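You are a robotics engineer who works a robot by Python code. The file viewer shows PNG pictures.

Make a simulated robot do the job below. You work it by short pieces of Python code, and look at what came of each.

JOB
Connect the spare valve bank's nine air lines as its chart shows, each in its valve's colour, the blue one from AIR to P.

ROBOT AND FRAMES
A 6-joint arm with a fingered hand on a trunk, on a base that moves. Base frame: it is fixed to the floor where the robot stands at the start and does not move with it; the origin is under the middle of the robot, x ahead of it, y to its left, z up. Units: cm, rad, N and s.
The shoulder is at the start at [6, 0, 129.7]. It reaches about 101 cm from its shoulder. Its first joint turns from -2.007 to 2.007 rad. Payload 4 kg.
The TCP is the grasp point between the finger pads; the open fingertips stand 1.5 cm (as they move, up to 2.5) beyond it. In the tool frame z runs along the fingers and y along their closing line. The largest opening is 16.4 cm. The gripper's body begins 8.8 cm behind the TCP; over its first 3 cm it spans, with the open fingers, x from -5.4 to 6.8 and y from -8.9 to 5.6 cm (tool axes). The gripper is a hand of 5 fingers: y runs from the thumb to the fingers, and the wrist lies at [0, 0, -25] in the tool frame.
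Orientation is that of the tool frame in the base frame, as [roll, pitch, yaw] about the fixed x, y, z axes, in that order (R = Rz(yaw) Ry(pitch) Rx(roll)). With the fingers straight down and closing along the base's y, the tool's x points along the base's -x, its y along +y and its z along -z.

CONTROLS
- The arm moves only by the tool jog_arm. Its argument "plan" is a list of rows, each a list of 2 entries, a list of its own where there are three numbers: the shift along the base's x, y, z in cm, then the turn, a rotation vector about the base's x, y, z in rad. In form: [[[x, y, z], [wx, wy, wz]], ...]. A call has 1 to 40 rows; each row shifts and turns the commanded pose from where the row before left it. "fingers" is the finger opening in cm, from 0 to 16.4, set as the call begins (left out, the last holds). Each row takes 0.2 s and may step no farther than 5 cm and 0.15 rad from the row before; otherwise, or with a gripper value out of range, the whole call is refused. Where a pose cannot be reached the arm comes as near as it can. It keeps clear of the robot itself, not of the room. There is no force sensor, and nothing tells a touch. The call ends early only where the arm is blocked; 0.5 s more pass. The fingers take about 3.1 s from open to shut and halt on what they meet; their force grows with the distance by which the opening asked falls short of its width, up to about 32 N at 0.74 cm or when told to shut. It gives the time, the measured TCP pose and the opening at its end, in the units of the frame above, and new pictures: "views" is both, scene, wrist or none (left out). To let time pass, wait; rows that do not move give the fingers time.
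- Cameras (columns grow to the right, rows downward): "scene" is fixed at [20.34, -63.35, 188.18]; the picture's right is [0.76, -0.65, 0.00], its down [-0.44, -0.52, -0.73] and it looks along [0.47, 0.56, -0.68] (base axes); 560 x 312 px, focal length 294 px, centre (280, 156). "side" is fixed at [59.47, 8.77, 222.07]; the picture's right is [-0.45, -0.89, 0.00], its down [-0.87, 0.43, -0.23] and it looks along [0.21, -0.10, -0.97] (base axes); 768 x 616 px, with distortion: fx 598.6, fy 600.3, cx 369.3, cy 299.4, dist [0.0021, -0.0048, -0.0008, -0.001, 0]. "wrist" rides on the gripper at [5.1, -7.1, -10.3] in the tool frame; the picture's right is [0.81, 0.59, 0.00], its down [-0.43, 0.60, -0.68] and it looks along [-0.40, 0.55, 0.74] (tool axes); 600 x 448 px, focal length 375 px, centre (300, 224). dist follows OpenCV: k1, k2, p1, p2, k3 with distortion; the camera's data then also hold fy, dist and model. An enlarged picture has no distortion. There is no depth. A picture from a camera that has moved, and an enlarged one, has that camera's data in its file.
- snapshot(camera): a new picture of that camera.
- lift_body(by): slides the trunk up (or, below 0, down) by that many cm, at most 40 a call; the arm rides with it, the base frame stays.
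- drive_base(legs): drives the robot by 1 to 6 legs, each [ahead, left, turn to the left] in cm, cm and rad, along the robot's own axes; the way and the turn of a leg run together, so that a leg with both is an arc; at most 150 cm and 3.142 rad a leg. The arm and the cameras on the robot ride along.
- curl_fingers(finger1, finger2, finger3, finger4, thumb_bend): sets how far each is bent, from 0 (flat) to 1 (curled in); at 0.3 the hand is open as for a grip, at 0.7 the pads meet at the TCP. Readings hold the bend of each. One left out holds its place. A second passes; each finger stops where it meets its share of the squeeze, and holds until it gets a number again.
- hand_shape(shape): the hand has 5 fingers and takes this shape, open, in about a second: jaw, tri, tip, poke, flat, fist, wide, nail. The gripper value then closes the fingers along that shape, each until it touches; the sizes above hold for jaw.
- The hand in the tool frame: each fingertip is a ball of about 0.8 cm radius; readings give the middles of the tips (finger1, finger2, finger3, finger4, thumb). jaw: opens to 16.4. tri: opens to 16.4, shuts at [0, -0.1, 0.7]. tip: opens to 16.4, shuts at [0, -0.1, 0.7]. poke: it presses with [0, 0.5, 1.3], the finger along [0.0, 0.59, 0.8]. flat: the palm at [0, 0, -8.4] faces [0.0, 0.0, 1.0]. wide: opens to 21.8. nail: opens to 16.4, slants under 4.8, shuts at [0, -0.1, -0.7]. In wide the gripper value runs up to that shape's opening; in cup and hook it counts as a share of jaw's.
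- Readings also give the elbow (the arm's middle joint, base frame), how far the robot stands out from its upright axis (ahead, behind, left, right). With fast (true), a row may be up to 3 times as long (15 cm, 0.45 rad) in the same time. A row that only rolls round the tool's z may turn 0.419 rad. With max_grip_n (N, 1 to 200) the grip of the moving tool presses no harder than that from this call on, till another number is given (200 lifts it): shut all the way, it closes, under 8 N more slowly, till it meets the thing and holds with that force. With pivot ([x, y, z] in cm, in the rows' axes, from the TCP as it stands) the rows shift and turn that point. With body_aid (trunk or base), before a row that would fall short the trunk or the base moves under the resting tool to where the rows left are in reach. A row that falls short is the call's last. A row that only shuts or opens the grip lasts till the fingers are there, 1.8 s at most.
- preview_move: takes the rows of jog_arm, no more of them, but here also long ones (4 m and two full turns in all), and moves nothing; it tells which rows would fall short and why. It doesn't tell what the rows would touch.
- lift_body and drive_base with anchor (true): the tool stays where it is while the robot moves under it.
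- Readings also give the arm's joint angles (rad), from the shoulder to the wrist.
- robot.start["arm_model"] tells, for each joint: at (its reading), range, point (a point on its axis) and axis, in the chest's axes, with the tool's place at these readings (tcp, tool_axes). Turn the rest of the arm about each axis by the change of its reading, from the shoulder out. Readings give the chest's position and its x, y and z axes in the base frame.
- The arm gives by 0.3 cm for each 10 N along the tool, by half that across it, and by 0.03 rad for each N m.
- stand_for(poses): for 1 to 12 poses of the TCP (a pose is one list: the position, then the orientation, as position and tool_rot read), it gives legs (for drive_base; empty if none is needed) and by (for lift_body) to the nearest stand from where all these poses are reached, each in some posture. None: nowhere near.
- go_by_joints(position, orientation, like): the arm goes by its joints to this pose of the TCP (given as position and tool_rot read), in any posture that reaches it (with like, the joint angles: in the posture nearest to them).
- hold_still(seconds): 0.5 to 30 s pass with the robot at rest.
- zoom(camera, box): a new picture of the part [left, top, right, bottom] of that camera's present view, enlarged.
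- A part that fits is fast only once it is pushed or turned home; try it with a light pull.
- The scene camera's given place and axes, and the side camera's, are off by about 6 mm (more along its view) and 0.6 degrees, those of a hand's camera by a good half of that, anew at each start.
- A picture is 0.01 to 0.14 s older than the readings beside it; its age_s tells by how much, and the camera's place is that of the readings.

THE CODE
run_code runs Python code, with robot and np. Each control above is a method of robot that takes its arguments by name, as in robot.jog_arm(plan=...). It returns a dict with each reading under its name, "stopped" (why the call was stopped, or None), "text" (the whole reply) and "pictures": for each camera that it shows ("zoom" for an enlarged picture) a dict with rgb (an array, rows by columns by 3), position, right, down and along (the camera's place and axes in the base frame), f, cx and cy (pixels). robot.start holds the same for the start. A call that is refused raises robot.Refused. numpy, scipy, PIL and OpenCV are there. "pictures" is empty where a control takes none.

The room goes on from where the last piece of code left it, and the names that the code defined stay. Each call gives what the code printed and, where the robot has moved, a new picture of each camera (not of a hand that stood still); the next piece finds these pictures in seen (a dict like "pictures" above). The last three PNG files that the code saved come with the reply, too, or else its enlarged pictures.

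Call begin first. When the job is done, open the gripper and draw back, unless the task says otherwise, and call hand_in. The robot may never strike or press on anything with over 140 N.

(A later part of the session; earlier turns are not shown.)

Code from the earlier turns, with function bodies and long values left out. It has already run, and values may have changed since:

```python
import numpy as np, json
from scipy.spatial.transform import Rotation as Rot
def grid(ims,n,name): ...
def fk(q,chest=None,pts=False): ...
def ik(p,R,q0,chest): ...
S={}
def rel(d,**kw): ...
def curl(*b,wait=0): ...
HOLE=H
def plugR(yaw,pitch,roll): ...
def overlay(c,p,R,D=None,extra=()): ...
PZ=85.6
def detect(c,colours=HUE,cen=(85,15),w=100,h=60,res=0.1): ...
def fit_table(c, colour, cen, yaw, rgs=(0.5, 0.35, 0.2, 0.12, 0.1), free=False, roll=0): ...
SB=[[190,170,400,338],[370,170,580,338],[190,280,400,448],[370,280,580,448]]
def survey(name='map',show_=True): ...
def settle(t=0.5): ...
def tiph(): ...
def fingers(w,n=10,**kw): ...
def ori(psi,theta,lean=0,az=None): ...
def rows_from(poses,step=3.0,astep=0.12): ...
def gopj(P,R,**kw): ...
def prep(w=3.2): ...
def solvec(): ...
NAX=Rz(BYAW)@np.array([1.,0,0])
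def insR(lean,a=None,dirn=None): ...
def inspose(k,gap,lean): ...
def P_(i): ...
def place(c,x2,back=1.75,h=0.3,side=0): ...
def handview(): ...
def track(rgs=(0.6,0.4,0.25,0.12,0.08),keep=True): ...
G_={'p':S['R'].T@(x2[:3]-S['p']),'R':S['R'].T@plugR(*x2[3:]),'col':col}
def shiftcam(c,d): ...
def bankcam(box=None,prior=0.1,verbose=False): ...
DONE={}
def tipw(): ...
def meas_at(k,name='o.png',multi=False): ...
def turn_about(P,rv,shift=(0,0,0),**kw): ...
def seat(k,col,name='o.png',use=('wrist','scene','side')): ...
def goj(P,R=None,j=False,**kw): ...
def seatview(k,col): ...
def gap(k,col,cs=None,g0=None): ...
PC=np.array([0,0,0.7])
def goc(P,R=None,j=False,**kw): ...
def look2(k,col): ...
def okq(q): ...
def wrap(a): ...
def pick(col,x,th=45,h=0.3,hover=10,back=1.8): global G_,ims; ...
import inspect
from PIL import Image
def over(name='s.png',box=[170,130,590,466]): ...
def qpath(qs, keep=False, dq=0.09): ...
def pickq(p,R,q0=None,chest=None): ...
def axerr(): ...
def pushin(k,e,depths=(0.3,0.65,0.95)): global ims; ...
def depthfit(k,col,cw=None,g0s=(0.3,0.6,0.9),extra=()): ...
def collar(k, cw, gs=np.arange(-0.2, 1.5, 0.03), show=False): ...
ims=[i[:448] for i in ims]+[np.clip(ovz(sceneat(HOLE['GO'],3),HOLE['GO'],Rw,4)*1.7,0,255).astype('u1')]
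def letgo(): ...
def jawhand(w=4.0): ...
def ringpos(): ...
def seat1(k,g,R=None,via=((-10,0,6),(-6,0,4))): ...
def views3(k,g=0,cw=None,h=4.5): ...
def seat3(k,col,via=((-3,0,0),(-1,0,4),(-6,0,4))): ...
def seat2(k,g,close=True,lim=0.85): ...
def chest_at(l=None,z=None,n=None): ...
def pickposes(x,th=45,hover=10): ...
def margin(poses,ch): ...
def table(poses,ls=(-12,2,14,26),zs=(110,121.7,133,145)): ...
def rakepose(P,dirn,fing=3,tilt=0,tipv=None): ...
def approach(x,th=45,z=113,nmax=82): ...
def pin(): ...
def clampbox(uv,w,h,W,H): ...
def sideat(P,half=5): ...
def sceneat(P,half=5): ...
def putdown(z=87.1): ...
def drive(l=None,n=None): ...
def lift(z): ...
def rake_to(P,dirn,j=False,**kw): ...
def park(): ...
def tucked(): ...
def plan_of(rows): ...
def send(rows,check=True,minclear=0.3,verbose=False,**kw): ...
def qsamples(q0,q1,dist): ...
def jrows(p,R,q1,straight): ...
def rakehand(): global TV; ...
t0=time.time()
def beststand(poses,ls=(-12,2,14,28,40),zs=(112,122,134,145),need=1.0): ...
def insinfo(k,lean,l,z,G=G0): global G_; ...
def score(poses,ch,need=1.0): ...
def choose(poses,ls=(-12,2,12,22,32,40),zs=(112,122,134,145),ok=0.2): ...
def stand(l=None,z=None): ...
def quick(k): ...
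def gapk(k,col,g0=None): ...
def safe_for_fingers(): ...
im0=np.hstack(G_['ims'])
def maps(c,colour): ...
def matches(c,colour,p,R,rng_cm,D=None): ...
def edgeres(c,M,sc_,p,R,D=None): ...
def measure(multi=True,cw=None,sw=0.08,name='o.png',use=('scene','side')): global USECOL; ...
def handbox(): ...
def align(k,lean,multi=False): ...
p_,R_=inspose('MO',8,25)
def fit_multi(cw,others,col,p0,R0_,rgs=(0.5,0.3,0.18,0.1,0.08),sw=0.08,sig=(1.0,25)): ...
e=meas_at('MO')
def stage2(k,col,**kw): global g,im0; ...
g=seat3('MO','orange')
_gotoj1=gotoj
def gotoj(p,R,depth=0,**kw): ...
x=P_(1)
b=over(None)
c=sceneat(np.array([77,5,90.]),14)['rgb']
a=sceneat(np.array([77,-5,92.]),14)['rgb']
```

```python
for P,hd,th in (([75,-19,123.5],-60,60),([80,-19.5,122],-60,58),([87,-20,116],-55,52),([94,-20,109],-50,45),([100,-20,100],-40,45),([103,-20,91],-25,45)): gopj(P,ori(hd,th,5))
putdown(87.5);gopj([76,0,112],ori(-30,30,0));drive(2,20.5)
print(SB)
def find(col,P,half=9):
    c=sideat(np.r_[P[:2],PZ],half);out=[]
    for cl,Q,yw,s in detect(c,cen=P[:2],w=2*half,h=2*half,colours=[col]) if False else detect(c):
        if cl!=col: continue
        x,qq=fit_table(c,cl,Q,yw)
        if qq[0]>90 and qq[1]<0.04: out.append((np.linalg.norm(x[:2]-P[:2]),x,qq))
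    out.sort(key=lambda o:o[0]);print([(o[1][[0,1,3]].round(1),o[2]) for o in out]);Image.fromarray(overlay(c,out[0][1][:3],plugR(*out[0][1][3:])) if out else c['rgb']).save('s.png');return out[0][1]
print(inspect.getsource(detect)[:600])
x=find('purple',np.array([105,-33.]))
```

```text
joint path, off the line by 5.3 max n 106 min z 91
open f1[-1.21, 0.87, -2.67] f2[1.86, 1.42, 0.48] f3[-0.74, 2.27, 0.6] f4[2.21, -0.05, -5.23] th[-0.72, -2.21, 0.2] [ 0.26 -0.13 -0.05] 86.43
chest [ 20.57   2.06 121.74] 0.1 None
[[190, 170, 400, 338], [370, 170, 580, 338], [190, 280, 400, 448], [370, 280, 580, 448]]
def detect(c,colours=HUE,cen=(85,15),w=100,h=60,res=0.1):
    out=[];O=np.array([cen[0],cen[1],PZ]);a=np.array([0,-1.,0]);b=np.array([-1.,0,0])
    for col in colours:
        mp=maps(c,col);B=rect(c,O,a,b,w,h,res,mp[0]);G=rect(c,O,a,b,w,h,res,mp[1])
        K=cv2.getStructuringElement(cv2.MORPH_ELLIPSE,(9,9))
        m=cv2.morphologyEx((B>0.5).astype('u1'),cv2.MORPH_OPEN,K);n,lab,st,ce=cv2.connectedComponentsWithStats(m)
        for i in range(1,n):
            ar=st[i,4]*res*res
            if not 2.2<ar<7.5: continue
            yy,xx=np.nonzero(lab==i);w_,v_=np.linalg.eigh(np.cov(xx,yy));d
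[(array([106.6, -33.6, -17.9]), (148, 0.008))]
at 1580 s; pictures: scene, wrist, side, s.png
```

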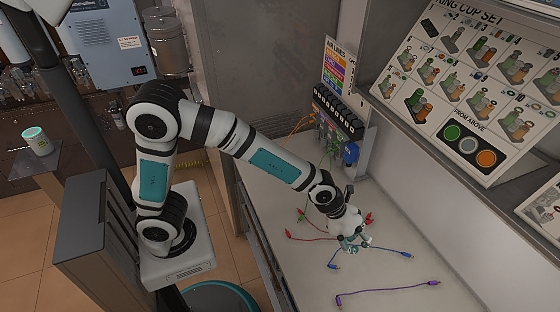

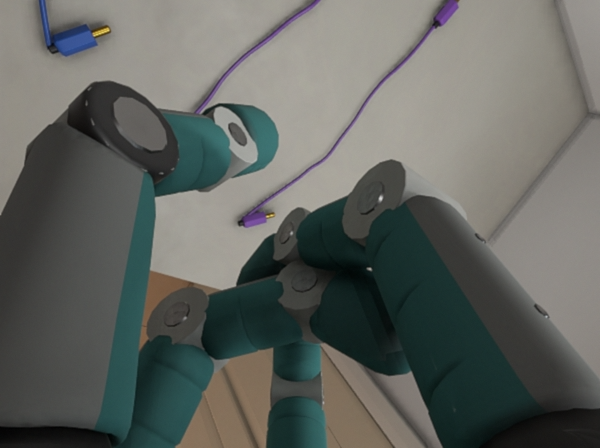

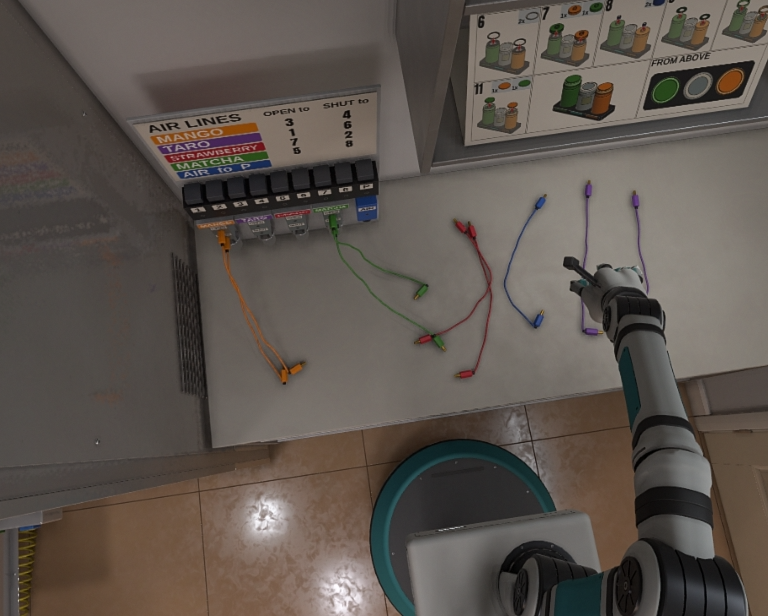

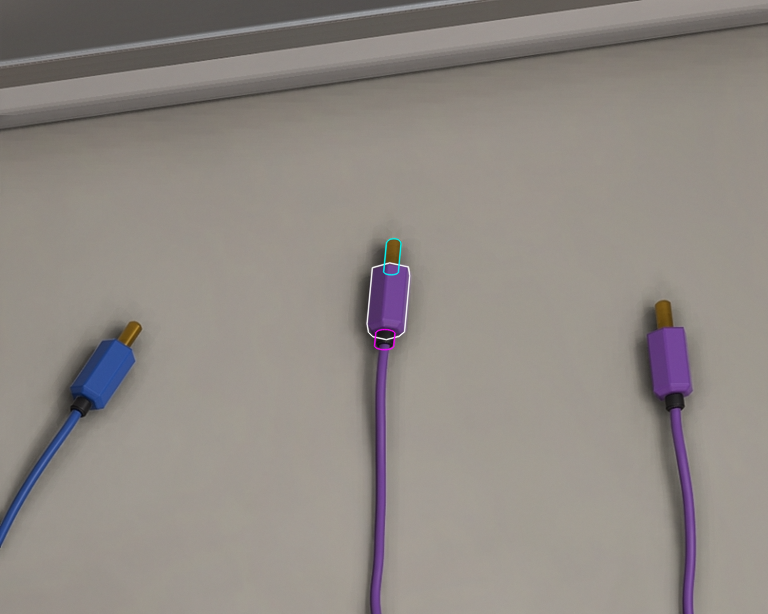

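```python
print(choose(pickposes(x)))
prep(3.0);approach(x,z=104,nmax=92);pick('purple',x);t0=S['r']['t']
gopj([92,-31,110],ori(-45,50,5));gopj([78,-26,127],ori(-55,65,5));gopj([78,20,127],ori(-25,65,8));gopj([79,22,122.5],ori(-22,62,10));gopj([86,33,117],ori(-12,55,12))
p_,R_=inspose('TS',9,12);gotoj(p_+[0,-1,7],R_);settle();print(S['r']['t']-t0,S['q']);measure()
```

```text
(None, np.float64(0.36))
f1[-1.32, 0.88, -1.75] f2[1.92, 1.41, -0.85] f3[-0.79, 2.31, -0.83] f4[2.04, 0.09, -4.93] th[-0.77, -2.23, -0.67] [0.85, 0.68, 0.68, 1.0, 0.58]
Traceback (most recent call last):
  File "code144", line 2, in <module>
    prep(3.0);approach(x,z=104,nmax=92);pick('purple',x);t0=S['r']['t']
    ~~~~^^^^^
  File "code50", line 7, in prep
    b=S['r']['bend'];assert b[3]>0.97 and b[0]>0.86, 'tuck failed'
                            ^^^^^^^^^^^^^^^^^^^^^^^
AssertionError: tuck failed
at 1598 s; pictures: scene, wrist, side
```

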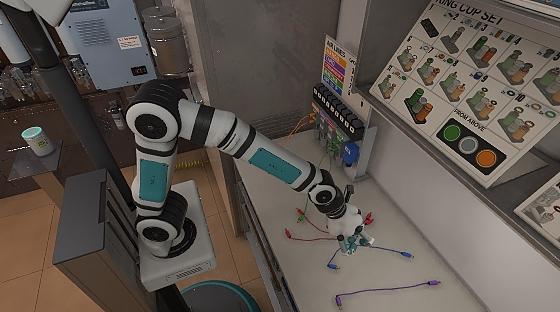

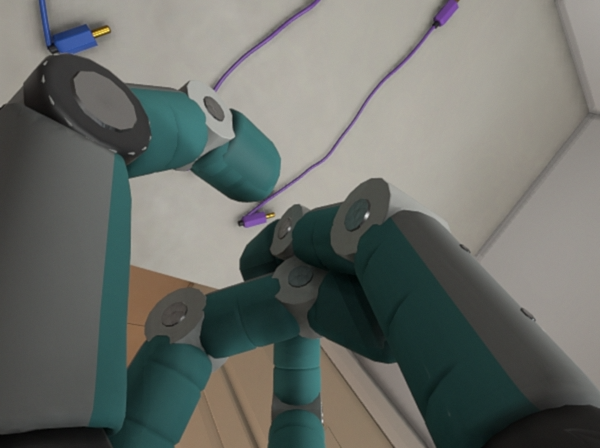

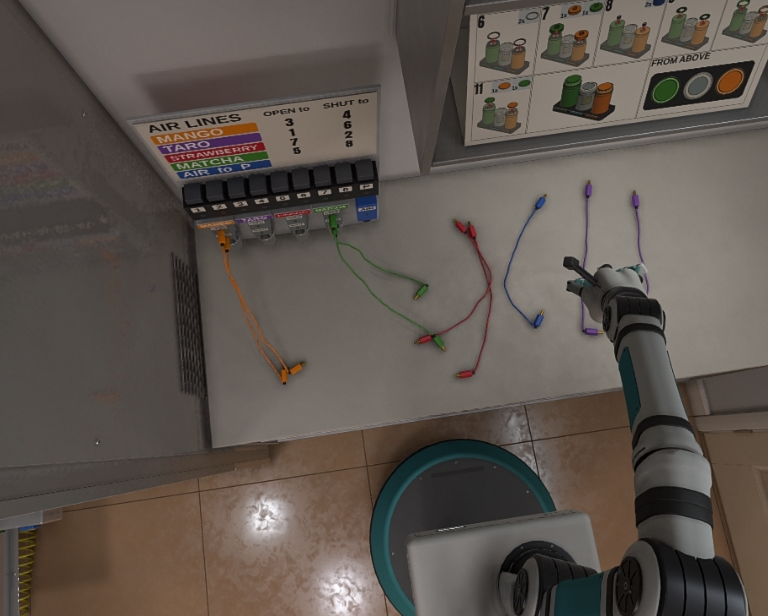

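```python
_prep0=prep
def prep(w=3.0):
    for i in range(3):
        try: return _prep0(w)
        except AssertionError as ex:
            if 'tuck' not in str(ex): raise
            curl(1.0,None,None,None,None,wait=2.5)
            if S['r']['bend'][0]>0.87 and S['r']['bend'][3]>0.97: print('tucked late',tiph());return
    raise AssertionError('tuck failed')
curl(1.0,None,None,None,None,wait=2.5);print(tiph(),S['r']['bend'])
if not tucked(): prep()
approach(x,z=104,nmax=92);pick('purple',x);t0=S['r']['t']
gopj([92,-31,110],ori(-45,50,5));gopj([78,-26,127],ori(-55,65,5));gopj([78,20,127],ori(-25,65,8));gopj([79,22,122.5],ori(-22,62,10));gopj([86,33,117],ori(-12,55,12))
p_,R_=inspose('TS',9,12);gotoj(p_+[0,-1,7],R_);settle();print(S['r']['t']-t0,S['q']);measure()
```

```text
f1[-1.31, 0.97, -3.03] f2[1.92, 1.41, -0.85] f3[-0.79, 2.31, -0.83] f4[2.3, 0.24, -5.29] th[-0.77, -2.23, -0.67] [0.91, 0.68, 0.68, 1.0, 0.57]
look [106.62 -33.6   85.55 -16.82   1.52   0.57] (117, 0.005)
down [-0.   -0.05  0.15] f1[-1.23, 0.95, -2.87] f2[1.92, 1.41, -0.85] f3[-0.52, 2.1, -0.92] f4[2.3, 0.24, -5.29] th[-0.77, -2.23, -0.67]
closed f1[-1.23, 0.95, -2.87] f2[1.09, 0.78, -0.37] f3[-0.39, 1.49, -0.17] f4[2.16, 0.05, -5.31] th[-0.33, -0.87, 0.19]
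lifted f1[-1.23, 0.95, -2.87] f2[0.92, 0.78, -0.28] f3[-0.58, 1.72, -0.11] f4[2.16, 0.05, -5.31] th[-0.23, -0.68, 0.13]
measure: face [107.13 -34.49  89.37] axis [ 0.962 -0.273  0.028] | hand [0.37 0.87 2.12] [0.73 0.03 0.68] alpha 47 [121, 0, 8] [ 0.03 -0.02  0.02]
joint path, off the line by 4.7 max n 106 min z 94
16.59999999999991 [-0.695  0.649  0.     1.583  2.075 -0.372 -0.243]
measure: face [ 90.42  43.7  106.36] axis [ 0.996 -0.006  0.083] | hand [0.48 0.76 1.98] [0.78 0.03 0.62] alpha 52 [102, 22, 53] [-0.06  0.11 -0.17]
at 1638 s; pictures: scene, wrist, side, look.png, o.png
```

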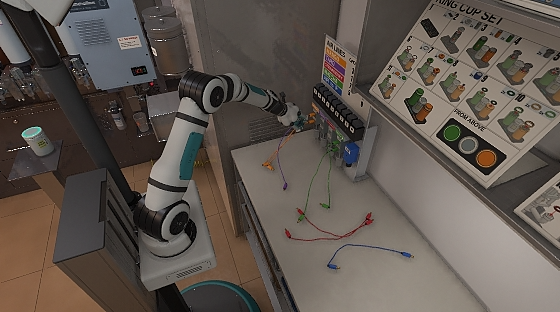

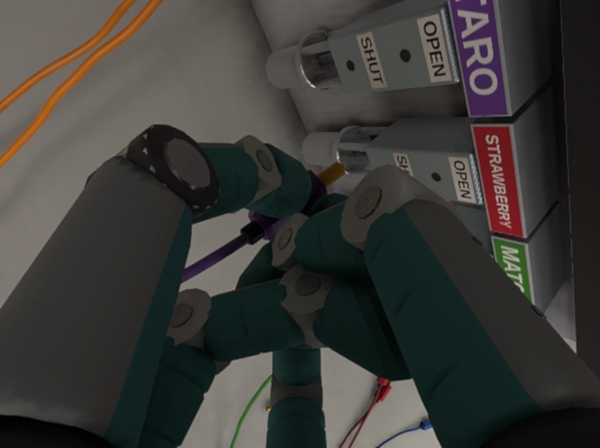

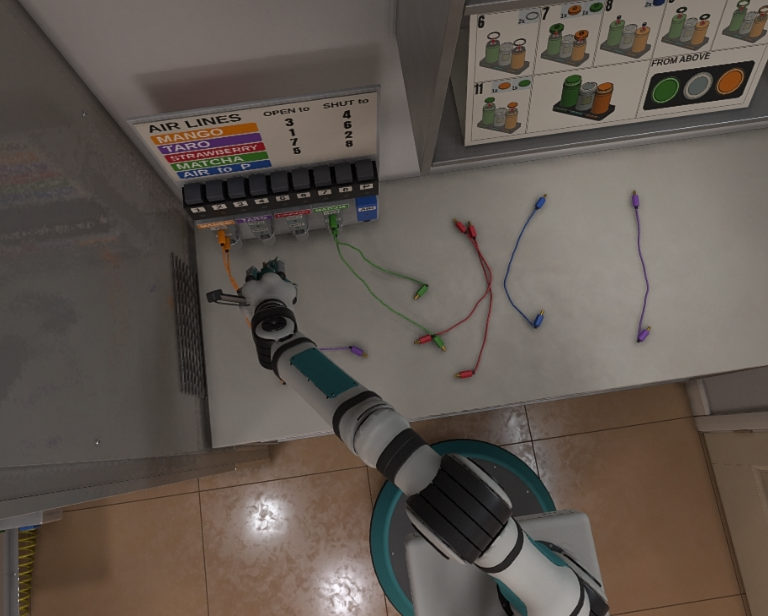

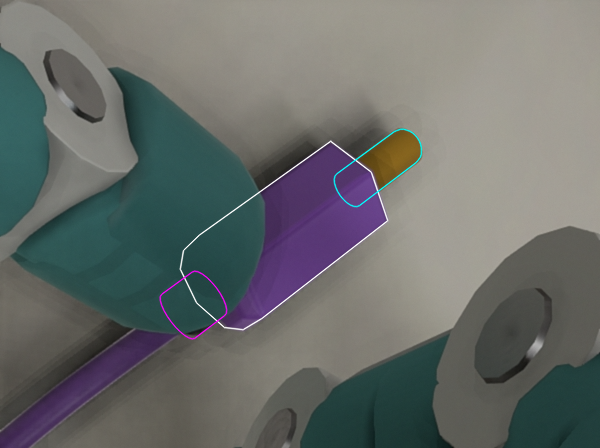

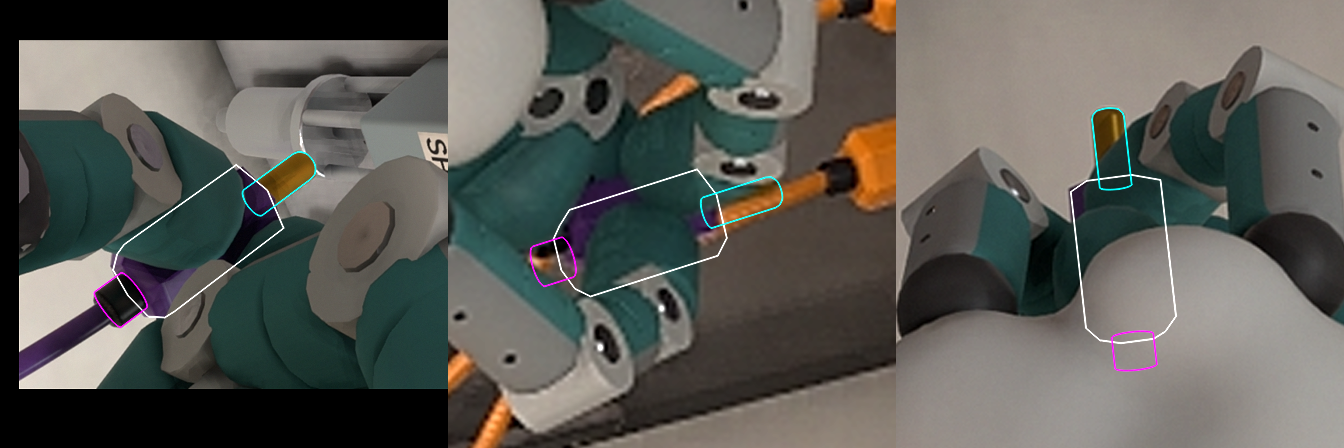

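```python
def stage1(k,lean,depths=(0.35,0.7,0.95)):
    global e
    p_,R_=inspose(k,7,lean);gotoj(p_+[0,0,1],R_);settle();measure(name=None)
    e=align(k,lean);im0=np.hstack(G_['ims'])
    assert np.abs(e[1:]).max()<0.2 and np.abs(axerr()).max()<3
    pushin(k,e,depths=depths);grid([im0[60:400],np.hstack(ims)],1,'o.png')
stage1('TS',12)
```

```text
measure: face [ 92.27  44.63 100.61] axis [ 0.999 -0.007 -0.036] | hand [0.54 0.6  1.75] [0.76 0.05 0.65] alpha 50 [88, 10, 35] [-0.08  0.03  0.06]
holes ['TO', 'TS', 'TS'] [ 0.02  0.02 -0.03] 0.2
measure: face [95.45 44.59 99.21] axis [ 1.    -0.001  0.004] | hand [0.54 0.57 1.72] [0.76 0.06 0.64] alpha 50 [91, 3, 35] [-0.04  0.07 -0.  ]
  tip-hole [-3.9   0.06 -0.14]
holes ['TO', 'TS', 'TS'] [ 0.   -0.01 -0.01] 0.5
measure: face [97.64 44.53 99.5 ] axis [ 1.    -0.     0.005] | hand [0.55 0.57 1.72] [0.77 0.06 0.64] alpha 50 [91, 2, 33] [-0.02  0.05 -0.  ]
  tip-hole [-1.71 -0.    0.15]
holes ['TO', 'TS', 'TS'] [-0.01 -0.01  0.02] 0.3
measure: face [98.86 44.5  99.46] axis [1.    0.009 0.006] | hand [0.55 0.57 1.72] [0.77 0.06 0.64] alpha 50 [85, 6, 31] [-0.03  0.05 -0.  ]
  tip-hole [-0.49 -0.02  0.11]
axis err [-0.   0.4 -0.3] [-0.609  0.955  0.     1.215  2.429 -0.358 -0.682]
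  hand depth [ 0.35 -0.08 -0.05] dev [ 0.01 -0.05  0.03]  f2[0.92, 0.78, -0.28] f3[-0.58, 1.72, -0.11] f4 ] th[-0.19, -0.68, 0.18]
  hand depth [ 0.72 -0.06 -0.03] dev [ 0.03 -0.03  0.05]  f2[0.76, 0.69, -0.3] f3[-0.67, 1.55, -0.03] f4[ ] th[-0.25, -0.74, 0.13]
  hand depth [ 1.   -0.04 -0.05] dev [ 0.06 -0.01  0.02]  f2[0.64, 0.72, -0.3] f3[-0.8, 1.59, -0.06] f4[2 ] th[-0.25, -0.74, 0.13]
at 1650 s; pictures: scene, wrist, side, o.png
```

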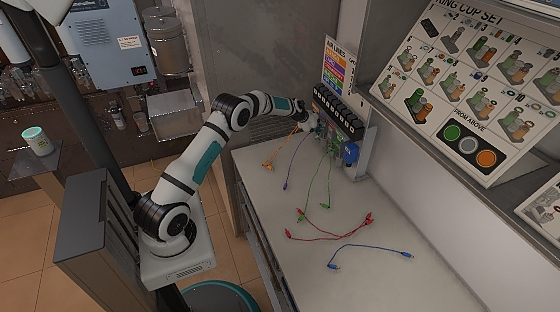

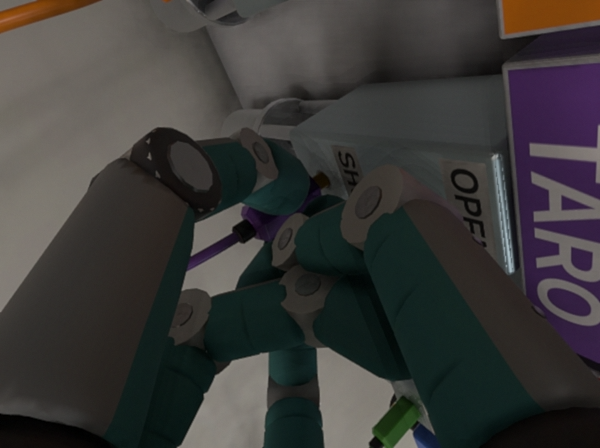

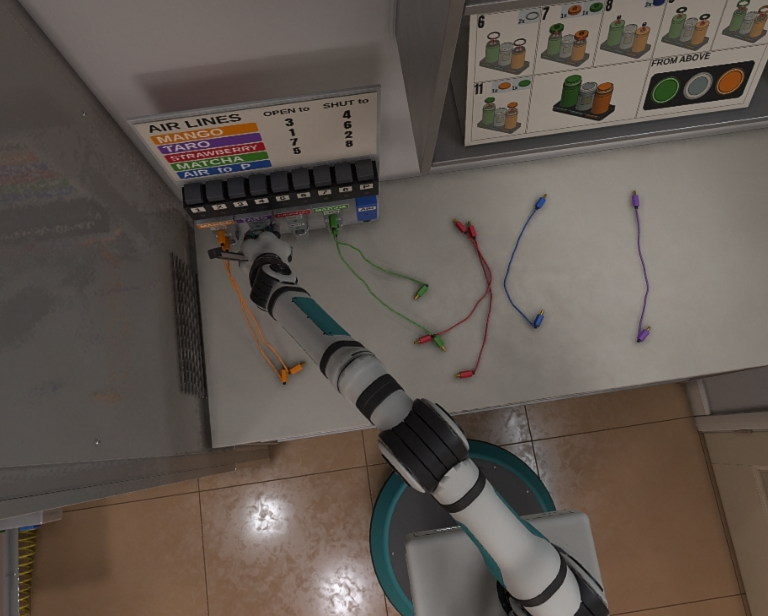

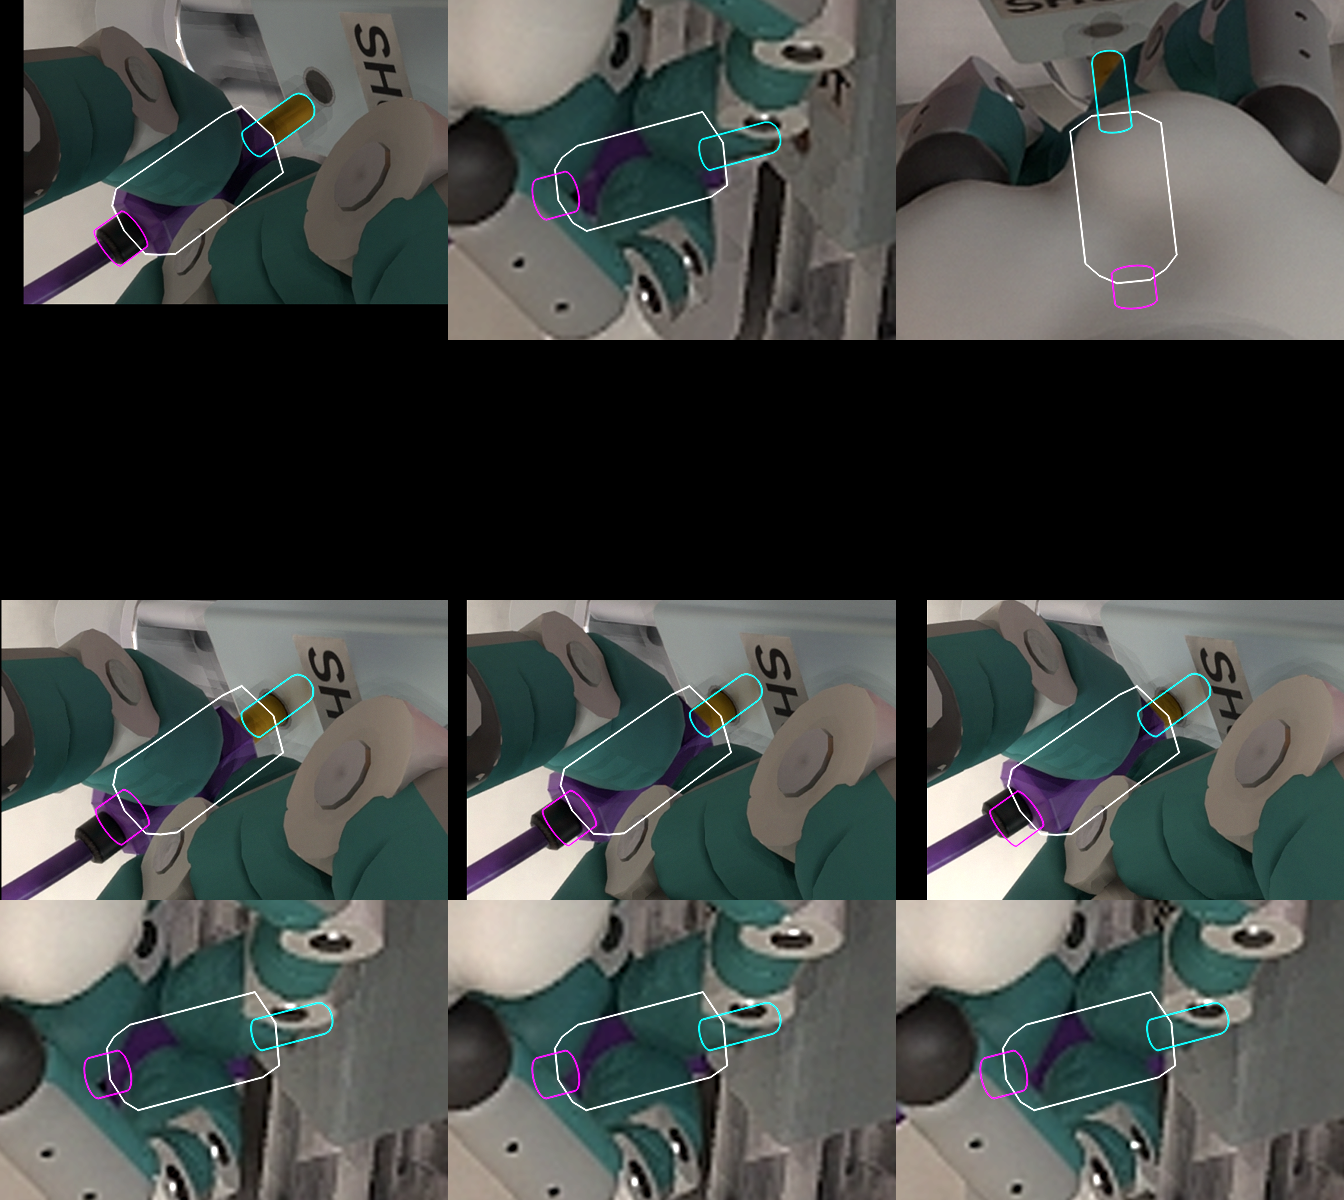

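```python
def vs(ims,name):
    w=max(i.shape[1] for i in ims);Image.fromarray(np.vstack([np.pad(i,((0,0),(0,w-i.shape[1]),(0,0))) for i in ims])).save(name)
def stage1(k,lean,depths=(0.35,0.7,0.95)):
    global e
    p_,R_=inspose(k,7,lean);gotoj(p_+[0,0,1],R_);settle();measure(name=None)
    e=align(k,lean);im0=np.hstack(G_['ims'])
    assert np.abs(e[1:]).max()<0.2 and np.abs(axerr()).max()<3
    pushin(k,e,depths=depths);vs([im0[80:380],np.hstack([ims[0][:300],ims[-1][:300],ims[-1][300:]])],'o.png')
def stage2(k,col,**kw):
    global g,im0
    letgo();safe_for_fingers();g=gapk(k,col,0.55);im0=S['gapim'].copy();Image.fromarray(im0).save('o.png')
    assert 0.2<g[0]<0.9 and g[1]>60
    jawhand();e,cw=seat1(k,g[0],**kw);vs([np.hstack(views3(k,g[0]))[50:400],im0[50:400]],'o.png')
stage2('TS','purple')
```

```text
f1[-1.17, 0.89, -2.76] f2[0.77, 0.68, -0.34] f3[-0.91, 2.89, 0.21] f4[2.16, 0.05, -5.31] th[-0.7, -2.43, 0.32] [ 0.   -0.01  0.01]
gap TS (np.float64(0.64), 89, array([-2.4,  4.1, 20.4]))
holes ['TO', 'SS'] [ 0.    0.04 -0.  ] 0.5
ring [-5.39  0.03  0.06] [-0.773  1.161  0.     1.368  0.904 -1.087  1.419]
holes ['TO'] [0.02 0.01 0.06] 0.1
ring [-2.58  0.04  0.  ] [-0.04  0.16  0.01] f1[2.58, -0.79, 0.68] f2[1.57, 2.23, 0.65] f3[-1.58, 2.2, 0.74] f4[-2.59, -0.87, 0.68] th[0.05, -2.81, 0.72]
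at 1676 s; pictures: scene, wrist, side, o.png
```

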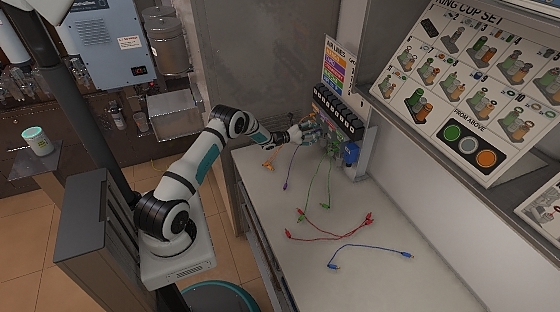

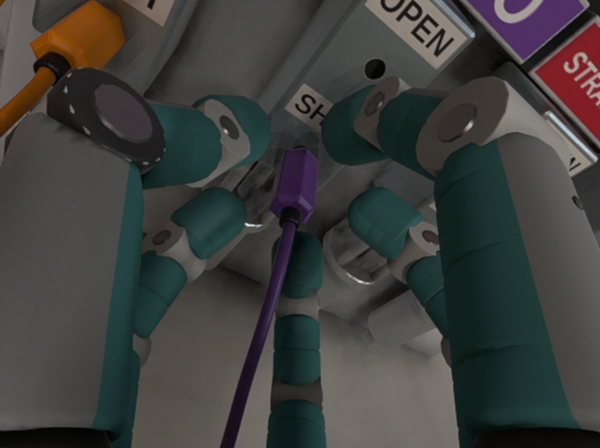

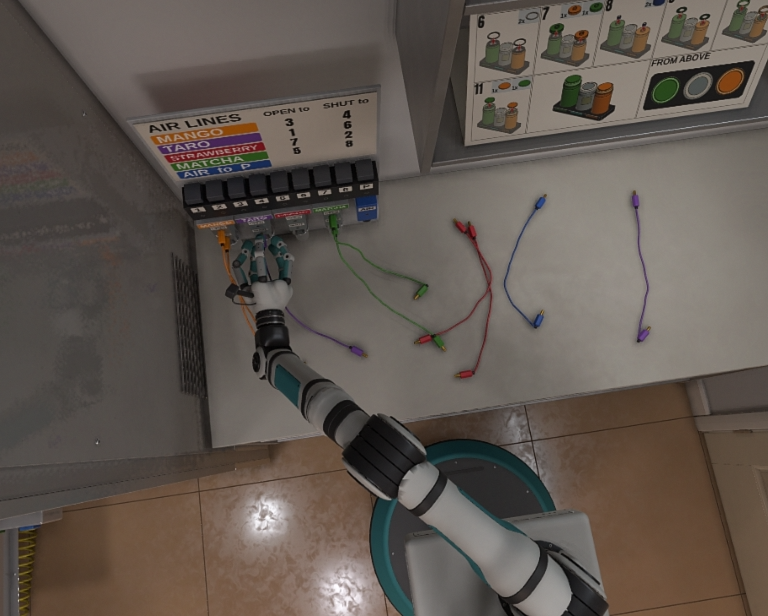

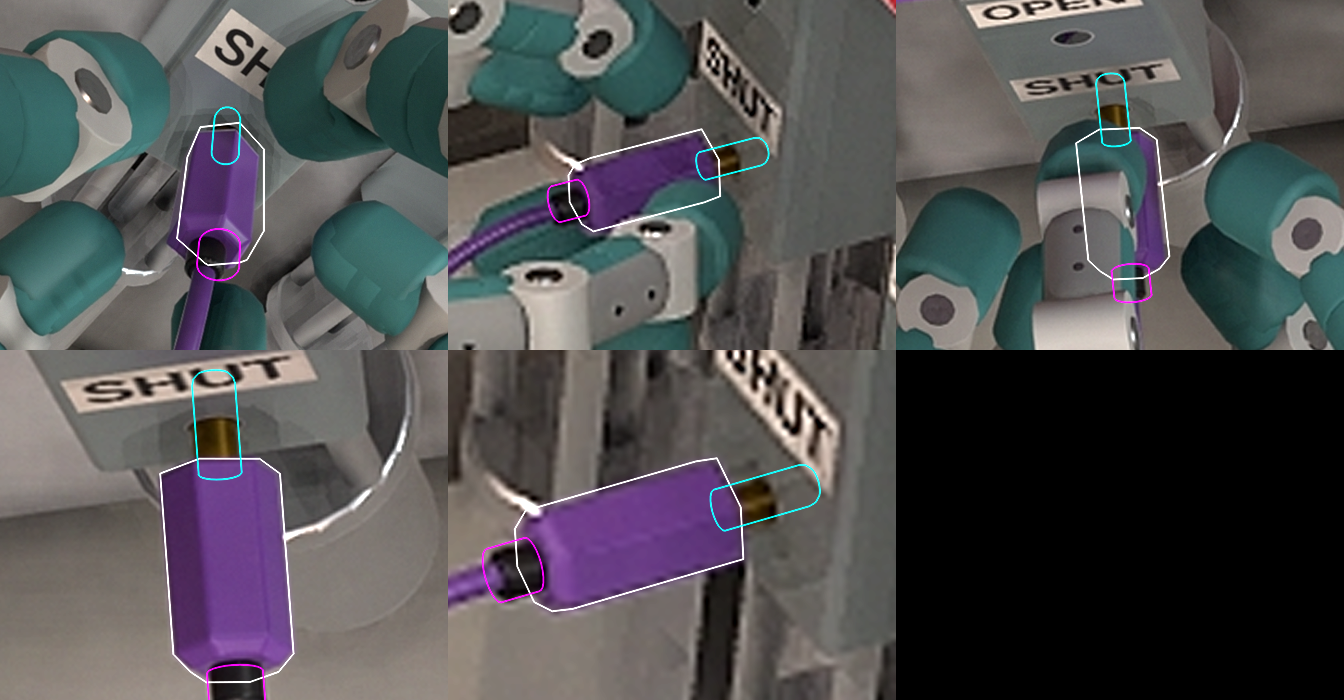

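```python
def stage3(k,col,sv=True,**kw):
    seat2(k,g[0]);gg=seat3(k,col,**kw)
    if abs(gg)<0.15: DONE[k]=col
    print(DONE.keys())
    if sv:
        P=pin();gopj([80,min(P[1],40)-4,max(P[2],113)],ori(-25,45,5));park();survey()
stage3('TS','purple')
```

```text
closed [1.04 1.07 1.28 1.37 1.2 ] [ 0.18  0.1  -0.07]
push (moved, give) [(-0.01, -0.21), (0.05, -0.35), (0.0, -0.6), (0.06, -0.74), (0.1, -0.9)]
rest 0.12 pulled -0.18 back -0.18
gap TS (np.float64(0.73), 104, array([-4.2,  2.4, 20.4]))
dict_keys(['GS', 'GO', 'MS', 'MO'])
joint path, off the line by 24.7 max n 99 min z 112
joint path, off the line by 18.5 max n 90 min z 112
joint path, off the line by 16.8 max n 87 min z 112
joint path, off the line by 16.5 max n 87 min z 112
Traceback (most recent call last):
  File "code140", line 10, in gotoj
    gotoj(pm,Rm,depth+1,**kw);return gotoj(p,R,depth+1,**kw)
                                     ~~~~~^^^^^^^^^^^^^^^^^^
  File "code140", line 10, in gotoj
    gotoj(pm,Rm,depth+1,**kw);return gotoj(p,R,depth+1,**kw)
                                     ~~~~~^^^^^^^^^^^^^^^^^^
  File "code140", line 3, in gotoj
    try: return _gotoj1(p,R,**kw)
                ~~~~~~~^^^^^^^^^^
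  File "code128", line 12, in gotoj
    assert not bad,'path strays'
           ^^^^^^^
AssertionError: path strays
at 1705 s; pictures: scene, wrist, side, o.png
```

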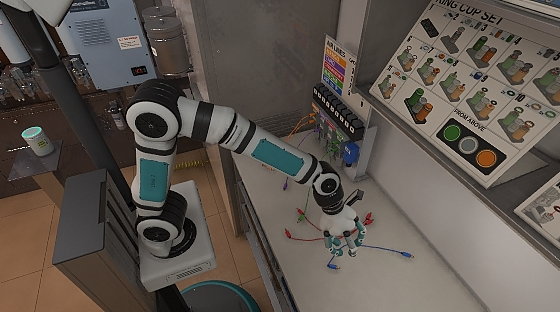

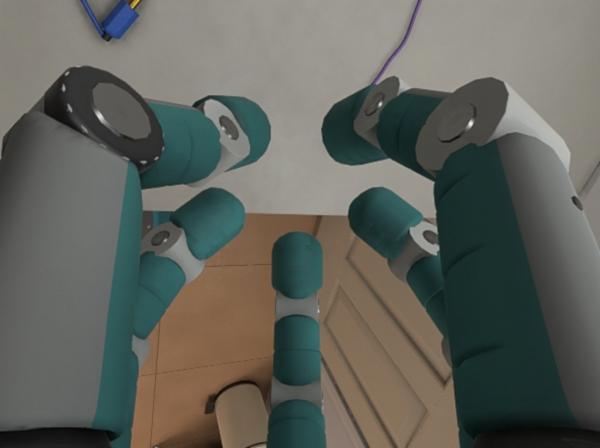

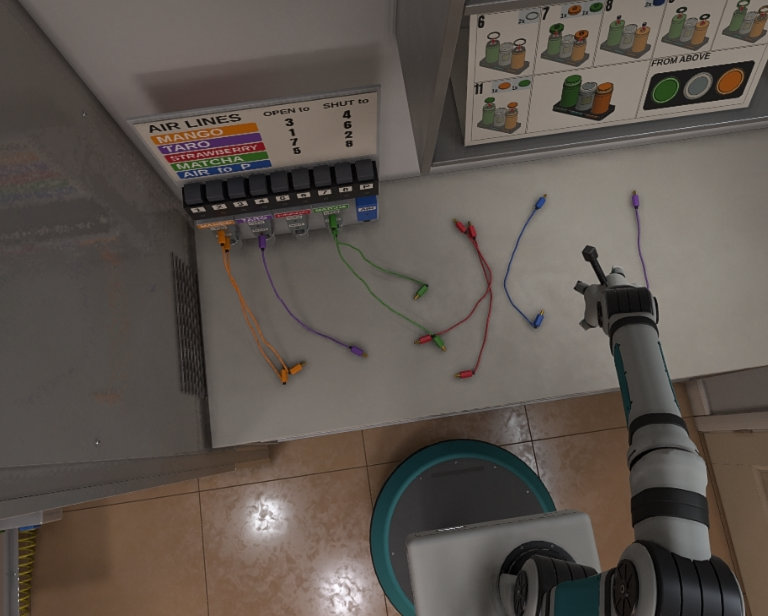

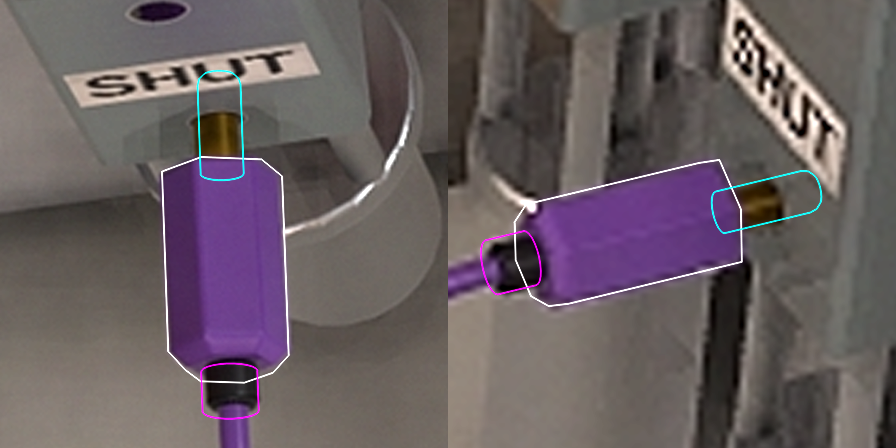

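```python
def ik3(p,q,chest):
    q=q.copy();idx=[0,1,3]
    for it in range(20):
        pk,_=fk(q,chest);e_=p-pk
        if np.linalg.norm(e_)<1e-3: break
        J=np.array([(fk(q+1e-4*np.eye(7)[i],chest)[0]-pk)/1e-4 for i in idx]).T
        d=np.linalg.solve(J.T@J+1.0*np.eye(3),J.T@e_);q[idx]+=d*min(1,0.3/np.abs(d).max())
    return q,np.linalg.norm(e_)
def jrows(p,R,q1,straight):
    q0=S['q'].copy() if abs(S['q'][5])<0.05 else ik(S['cp'],S['cR'],S['q'],S['chest'])[0]
    p0,R0_=fk(q0,S['chest']);dR=Rot.from_matrix(S['cR']@R0_.T).as_rotvec()
    Q=qsamples(q0,q1,np.linalg.norm(p-S['cp']));n=len(Q);poses=[];dv=0;qp=q0
    for k,q in enumerate(Q):
        t=(k+1)/n;ps=S['cp']+(p-S['cp'])*t;off=(S['cp']-p0)*(1-t)
        if not straight:
            qq=qp.copy();qq[4:]=q[4:];qq,e_=ik3(ps-off,qq,S['chest'])
            if e_<0.05 and okq(qq): q=qq
            qp=q
        pk,Rk=fk(q,S['chest']);pk=pk+off;dv=max(dv,np.linalg.norm(ps-pk))
        poses.append((ps if straight else pk,Rot.from_rotvec(dR*(1-t)).as_matrix()@Rk))
    poses[-1]=(p,R)
    return rows_from(poses,3.8,0.145),poses,dv
def tailoff(k):
    T=np.array(S['r']['fingertips']);rho=np.hypot(T[:,0],T[:,1]);U=T[:,:2]/rho[:,None]
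    c=np.linalg.lstsq(np.c_[U,np.ones(5)],rho,rcond=None)[0]
    return (S['p']+S['R']@np.array([c[0],c[1],0.7])-HOLE[k])[1:],c
def seat2(k,g,close=True,lim=0.85):
    import io,contextlib
    if close: fingers(0,10,max_grip_n=200)
    T=np.array(S['r']['fingertips']);rho=np.hypot(T[:,0],T[:,1]);assert 0.98<rho.mean()<1.7 and rho.max()<1.9,'grip %s'%rho
    o,c=tailoff(k);print('closed',rho.round(2),'tail off',o.round(2))
    o=np.clip(o,-0.25,0.25);rel([0,-o[0],-o[1]]);settle();print('  now',tailoff(k)[0].round(2))
    ring=lambda:(S['p']+S['R']@PC-HOLE[k])[0]
    r0=ring();d0=(S['p']-S['cp'])[0];out=[];st=lambda:(float(round(ring()-r0,2)),float(round((S['p']-S['cp'])[0]-d0,2)))
    with contextlib.redirect_stdout(io.StringIO()):
        for i in range(14):
            rel(NAX*0.2);settle();out.append(st())
            if out[-1][1]<-0.55 and out[-1][0]<g-0.15:
                m0=out[-1][0];cur=np.zeros(2);ok=False
                for rr in (0.14,0.26):
                    for a_ in (90,180,270,0):
                        w=rr*np.array([np.cos(np.radians(a_)),np.sin(np.radians(a_))]);rel([0,*(w-cur)]);cur=w;settle();out.append(('w%d'%a_,)+st())
                        if st()[0]>m0+0.12: ok=True;break
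                    if ok: break
                if not ok: rel([0,*(-cur)]);settle()
                out.append(st())
            if out[-1][1]<-lim or out[-1][0]>g+0.45: break
    print('push (moved, give)',out)
    rel(NAX*out[-1][1]);settle();r1=ring()-r0
    if r1>g-0.2: rel(-NAX*0.2);settle();r2=ring()-r0;rel(NAX*0.15);settle();print('rest %.2f pulled %.2f back %.2f'%(r1,r2,ring()-r0))
    fingers(4.0,8)
gopj([78,10,114],ori(-10,60,5));gopj([82,38,112],ori(0,75,0));g=gapk('TS','purple',0.6)
e,cw=seat1('TS',g[0]);stage3('TS','purple',sv=False)
```

```text
gap TS (np.float64(0.72), 105, array([-4.2,  2.2, 80.8]))
holes ['TO', 'SS'] [ 0.01  0.01 -0.01] 0.7
ring [-5.43  0.04 -0.08] [-0.773  1.161  0.     1.368  0.908 -1.082  1.414]
holes ['TO'] [ 0.01  0.04 -0.03] 0.1
ring [-2.66  0.01 -0.  ] [ 0.08  0.1  -0.07] f1[2.58, -0.73, 0.67] f2[1.57, 2.16, 0.63] f3[-1.6, 2.28, 0.67] f4[-2.56, -0.88, 0.63] th[0.08, -2.77, 0.57]
closed [1.08 1.05 1.18 1.33 1.3 ] tail off [ 0.19 -0.11]
  now [ 0.23 -0.05]
push (moved, give) [(0.01, -0.19), (0.0, -0.4), (0.3, -0.3), (0.32, -0.48), (0.26, -0.74), ('w90', 0.3, -0.7), ('w180', 0.31, -0.69), ('w270', 0.48, -0.52), (0.48, -0.52), (0.58, -0.62), (0.89, -0.51), (0.92, -0.68), (0.83, -0.97)]
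rest 0.86 pulled 0.85 back 0.85
gap TS (np.float64(-0.05), 132, array([-1.1,  2.1, 20. ]))
dict_keys(['GS', 'GO', 'MS', 'MO', 'TS'])
at 1749 s; pictures: scene, wrist, side, o.png
```

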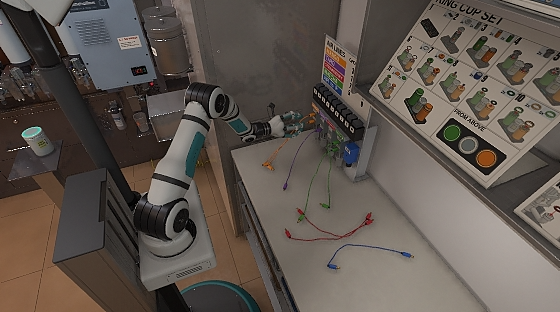

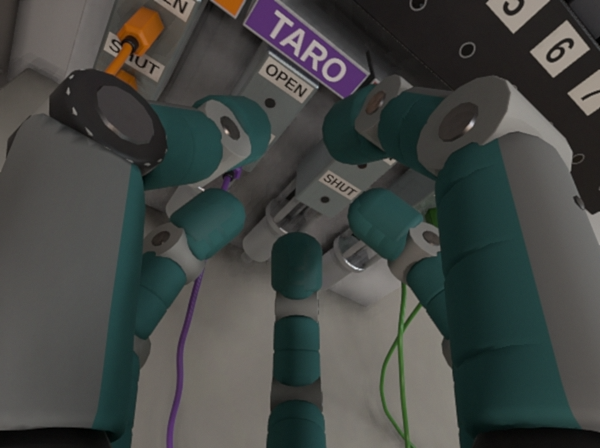

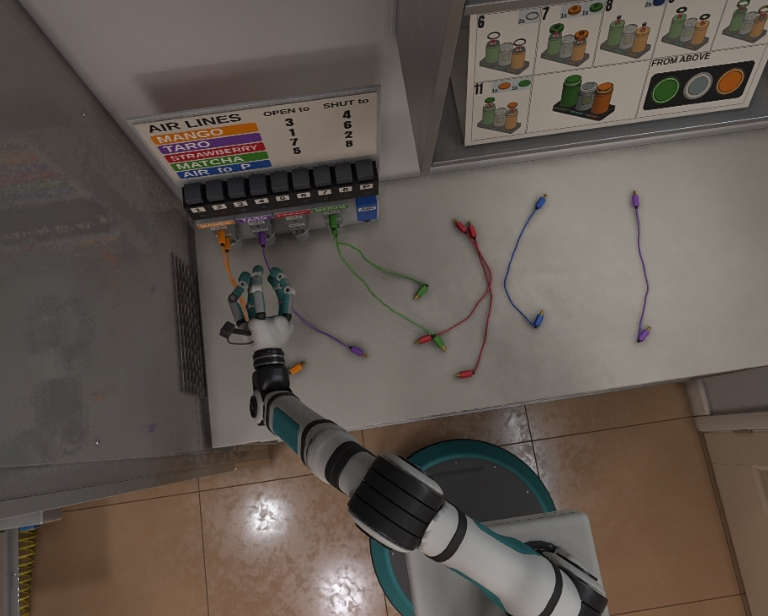

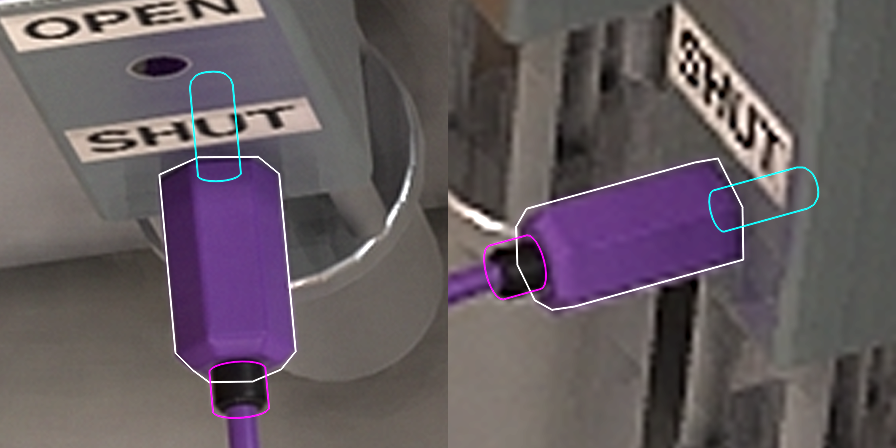

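```python
def away():
    P=pin();gopj([min(P[0],80),min(P[1],40)-4,max(P[2],113)],ori(-25,45,5));park()
away();out=survey()
```

```text
0 blue [ 76.67 -15.36] -35.1 (146, 0.007)
1 blue [104.82 -21.87] -42.7 (140, 0.008)
2 green [85.6  11.86] 128.5 (150, 0.018)
3 green [72.94  8.43] -152.8 (160, 0.014)
4 orange [72.67 44.91] -2.7 (93, 0.035)
5 orange [73.1  40.95] -65.1 (165, 0.023)
6 purple [73.8  26.78] -126.4 (160, 0.011)
7 red [74.78 13.25] 102.6 (160, 0.012)
8 red [65.8   5.44] 91.7 (158, 0.012)
9 red [101.71  -0.28] 29.8 (156, 0.015)
10 red [100.39  -3.2 ] 7.4 (136, 0.011)
at 1758 s; pictures: scene, wrist, side, map.png
```

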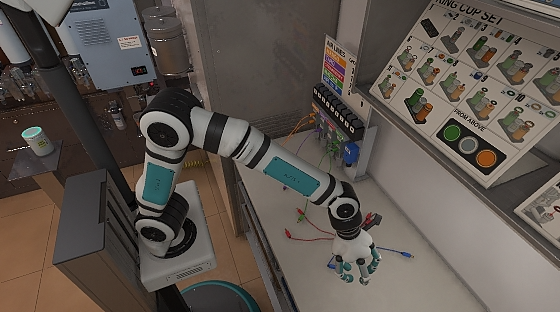

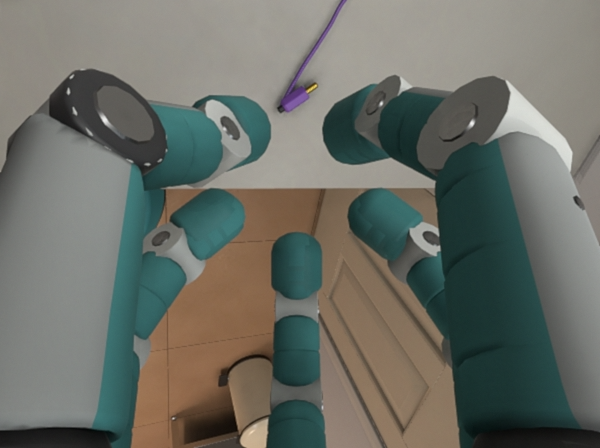

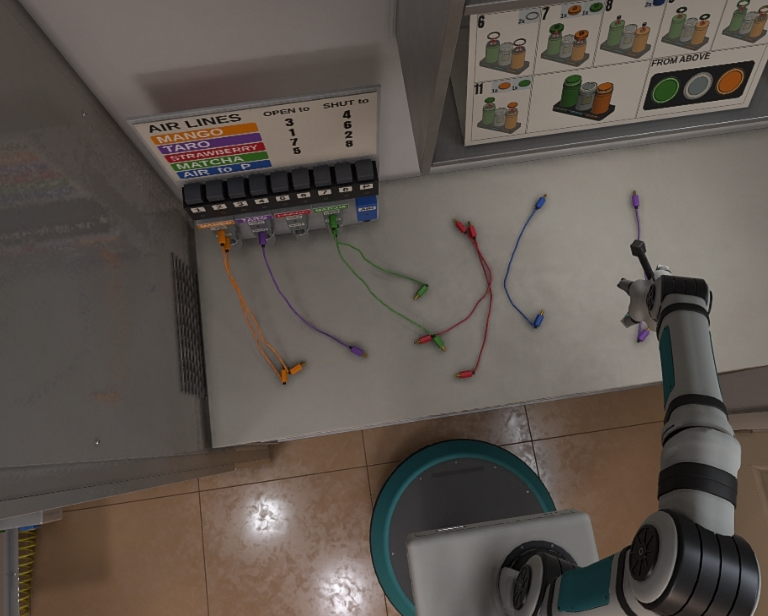

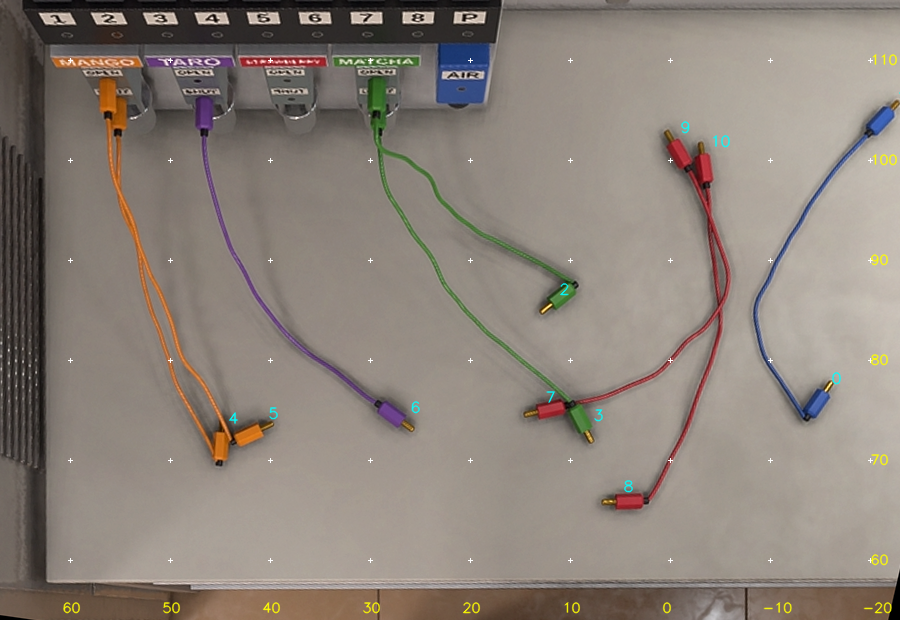

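```python
def stroke(pts,dirn,z=86.1,top=97,first=True):
    pts=[np.array(p,float) for p in pts]
    if first: rake_to([min(pts[0][0],84),pts[0][1],110],dirn,j=True,spin=True)
    rake_to([*pts[0],top],dirn,j=True);rake_to([*pts[0],88.5],dirn);settle()
    dz=(S['p']-S['cp'])[2];rake_to([*pts[0],z-dz],dirn,step=0.6);settle()
    assert (S['p']-S['cp'])[2]-dz<0.25,'landed on something'
    for p in pts[1:]: rake_to([*p,z-dz],dirn,step=1.0)
    d=pts[-2]-pts[-1];d/=np.linalg.norm(d);b=pts[-1]+0.8*d
    rake_to([*b,z-dz],dirn);rake_to([*b,top],dirn,step=2)
rakehand();stroke([(74.5,32.5),(84.5,25)],-10)
gopj([76,10,112],ori(-40,25));park();out=survey()
```

```text
f1[-1.3, 0.98, -2.43] f2[1.95, 1.26, -0.82] f3[-0.72, 2.2, -0.86] f4[2.04, 0.2, -5.02] th[-0.72, -2.24, -0.79] [0.89, 0.69, 0.68, 1.0, 0.58]
0 blue [ 76.67 -15.36] -35.1 (146, 0.009)
1 blue [104.82 -21.87] -42.8 (139, 0.007)
2 green [85.6  11.86] 128.5 (148, 0.019)
3 green [72.94  8.43] -152.8 (161, 0.014)
4 orange [72.67 44.9 ] -3.0 (92, 0.029)
5 orange [73.1  40.95] -65.2 (166, 0.022)
6 purple [81.96 24.65] 147.0 (147, 0.014)
7 red [74.78 13.25] 102.5 (159, 0.012)
8 red [65.8   5.44] 91.8 (158, 0.013)
9 red [101.71  -0.28] 29.9 (156, 0.015)
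10 red [100.39  -3.2 ] 7.4 (137, 0.011)
at 1802 s; pictures: scene, wrist, side, map.png
```

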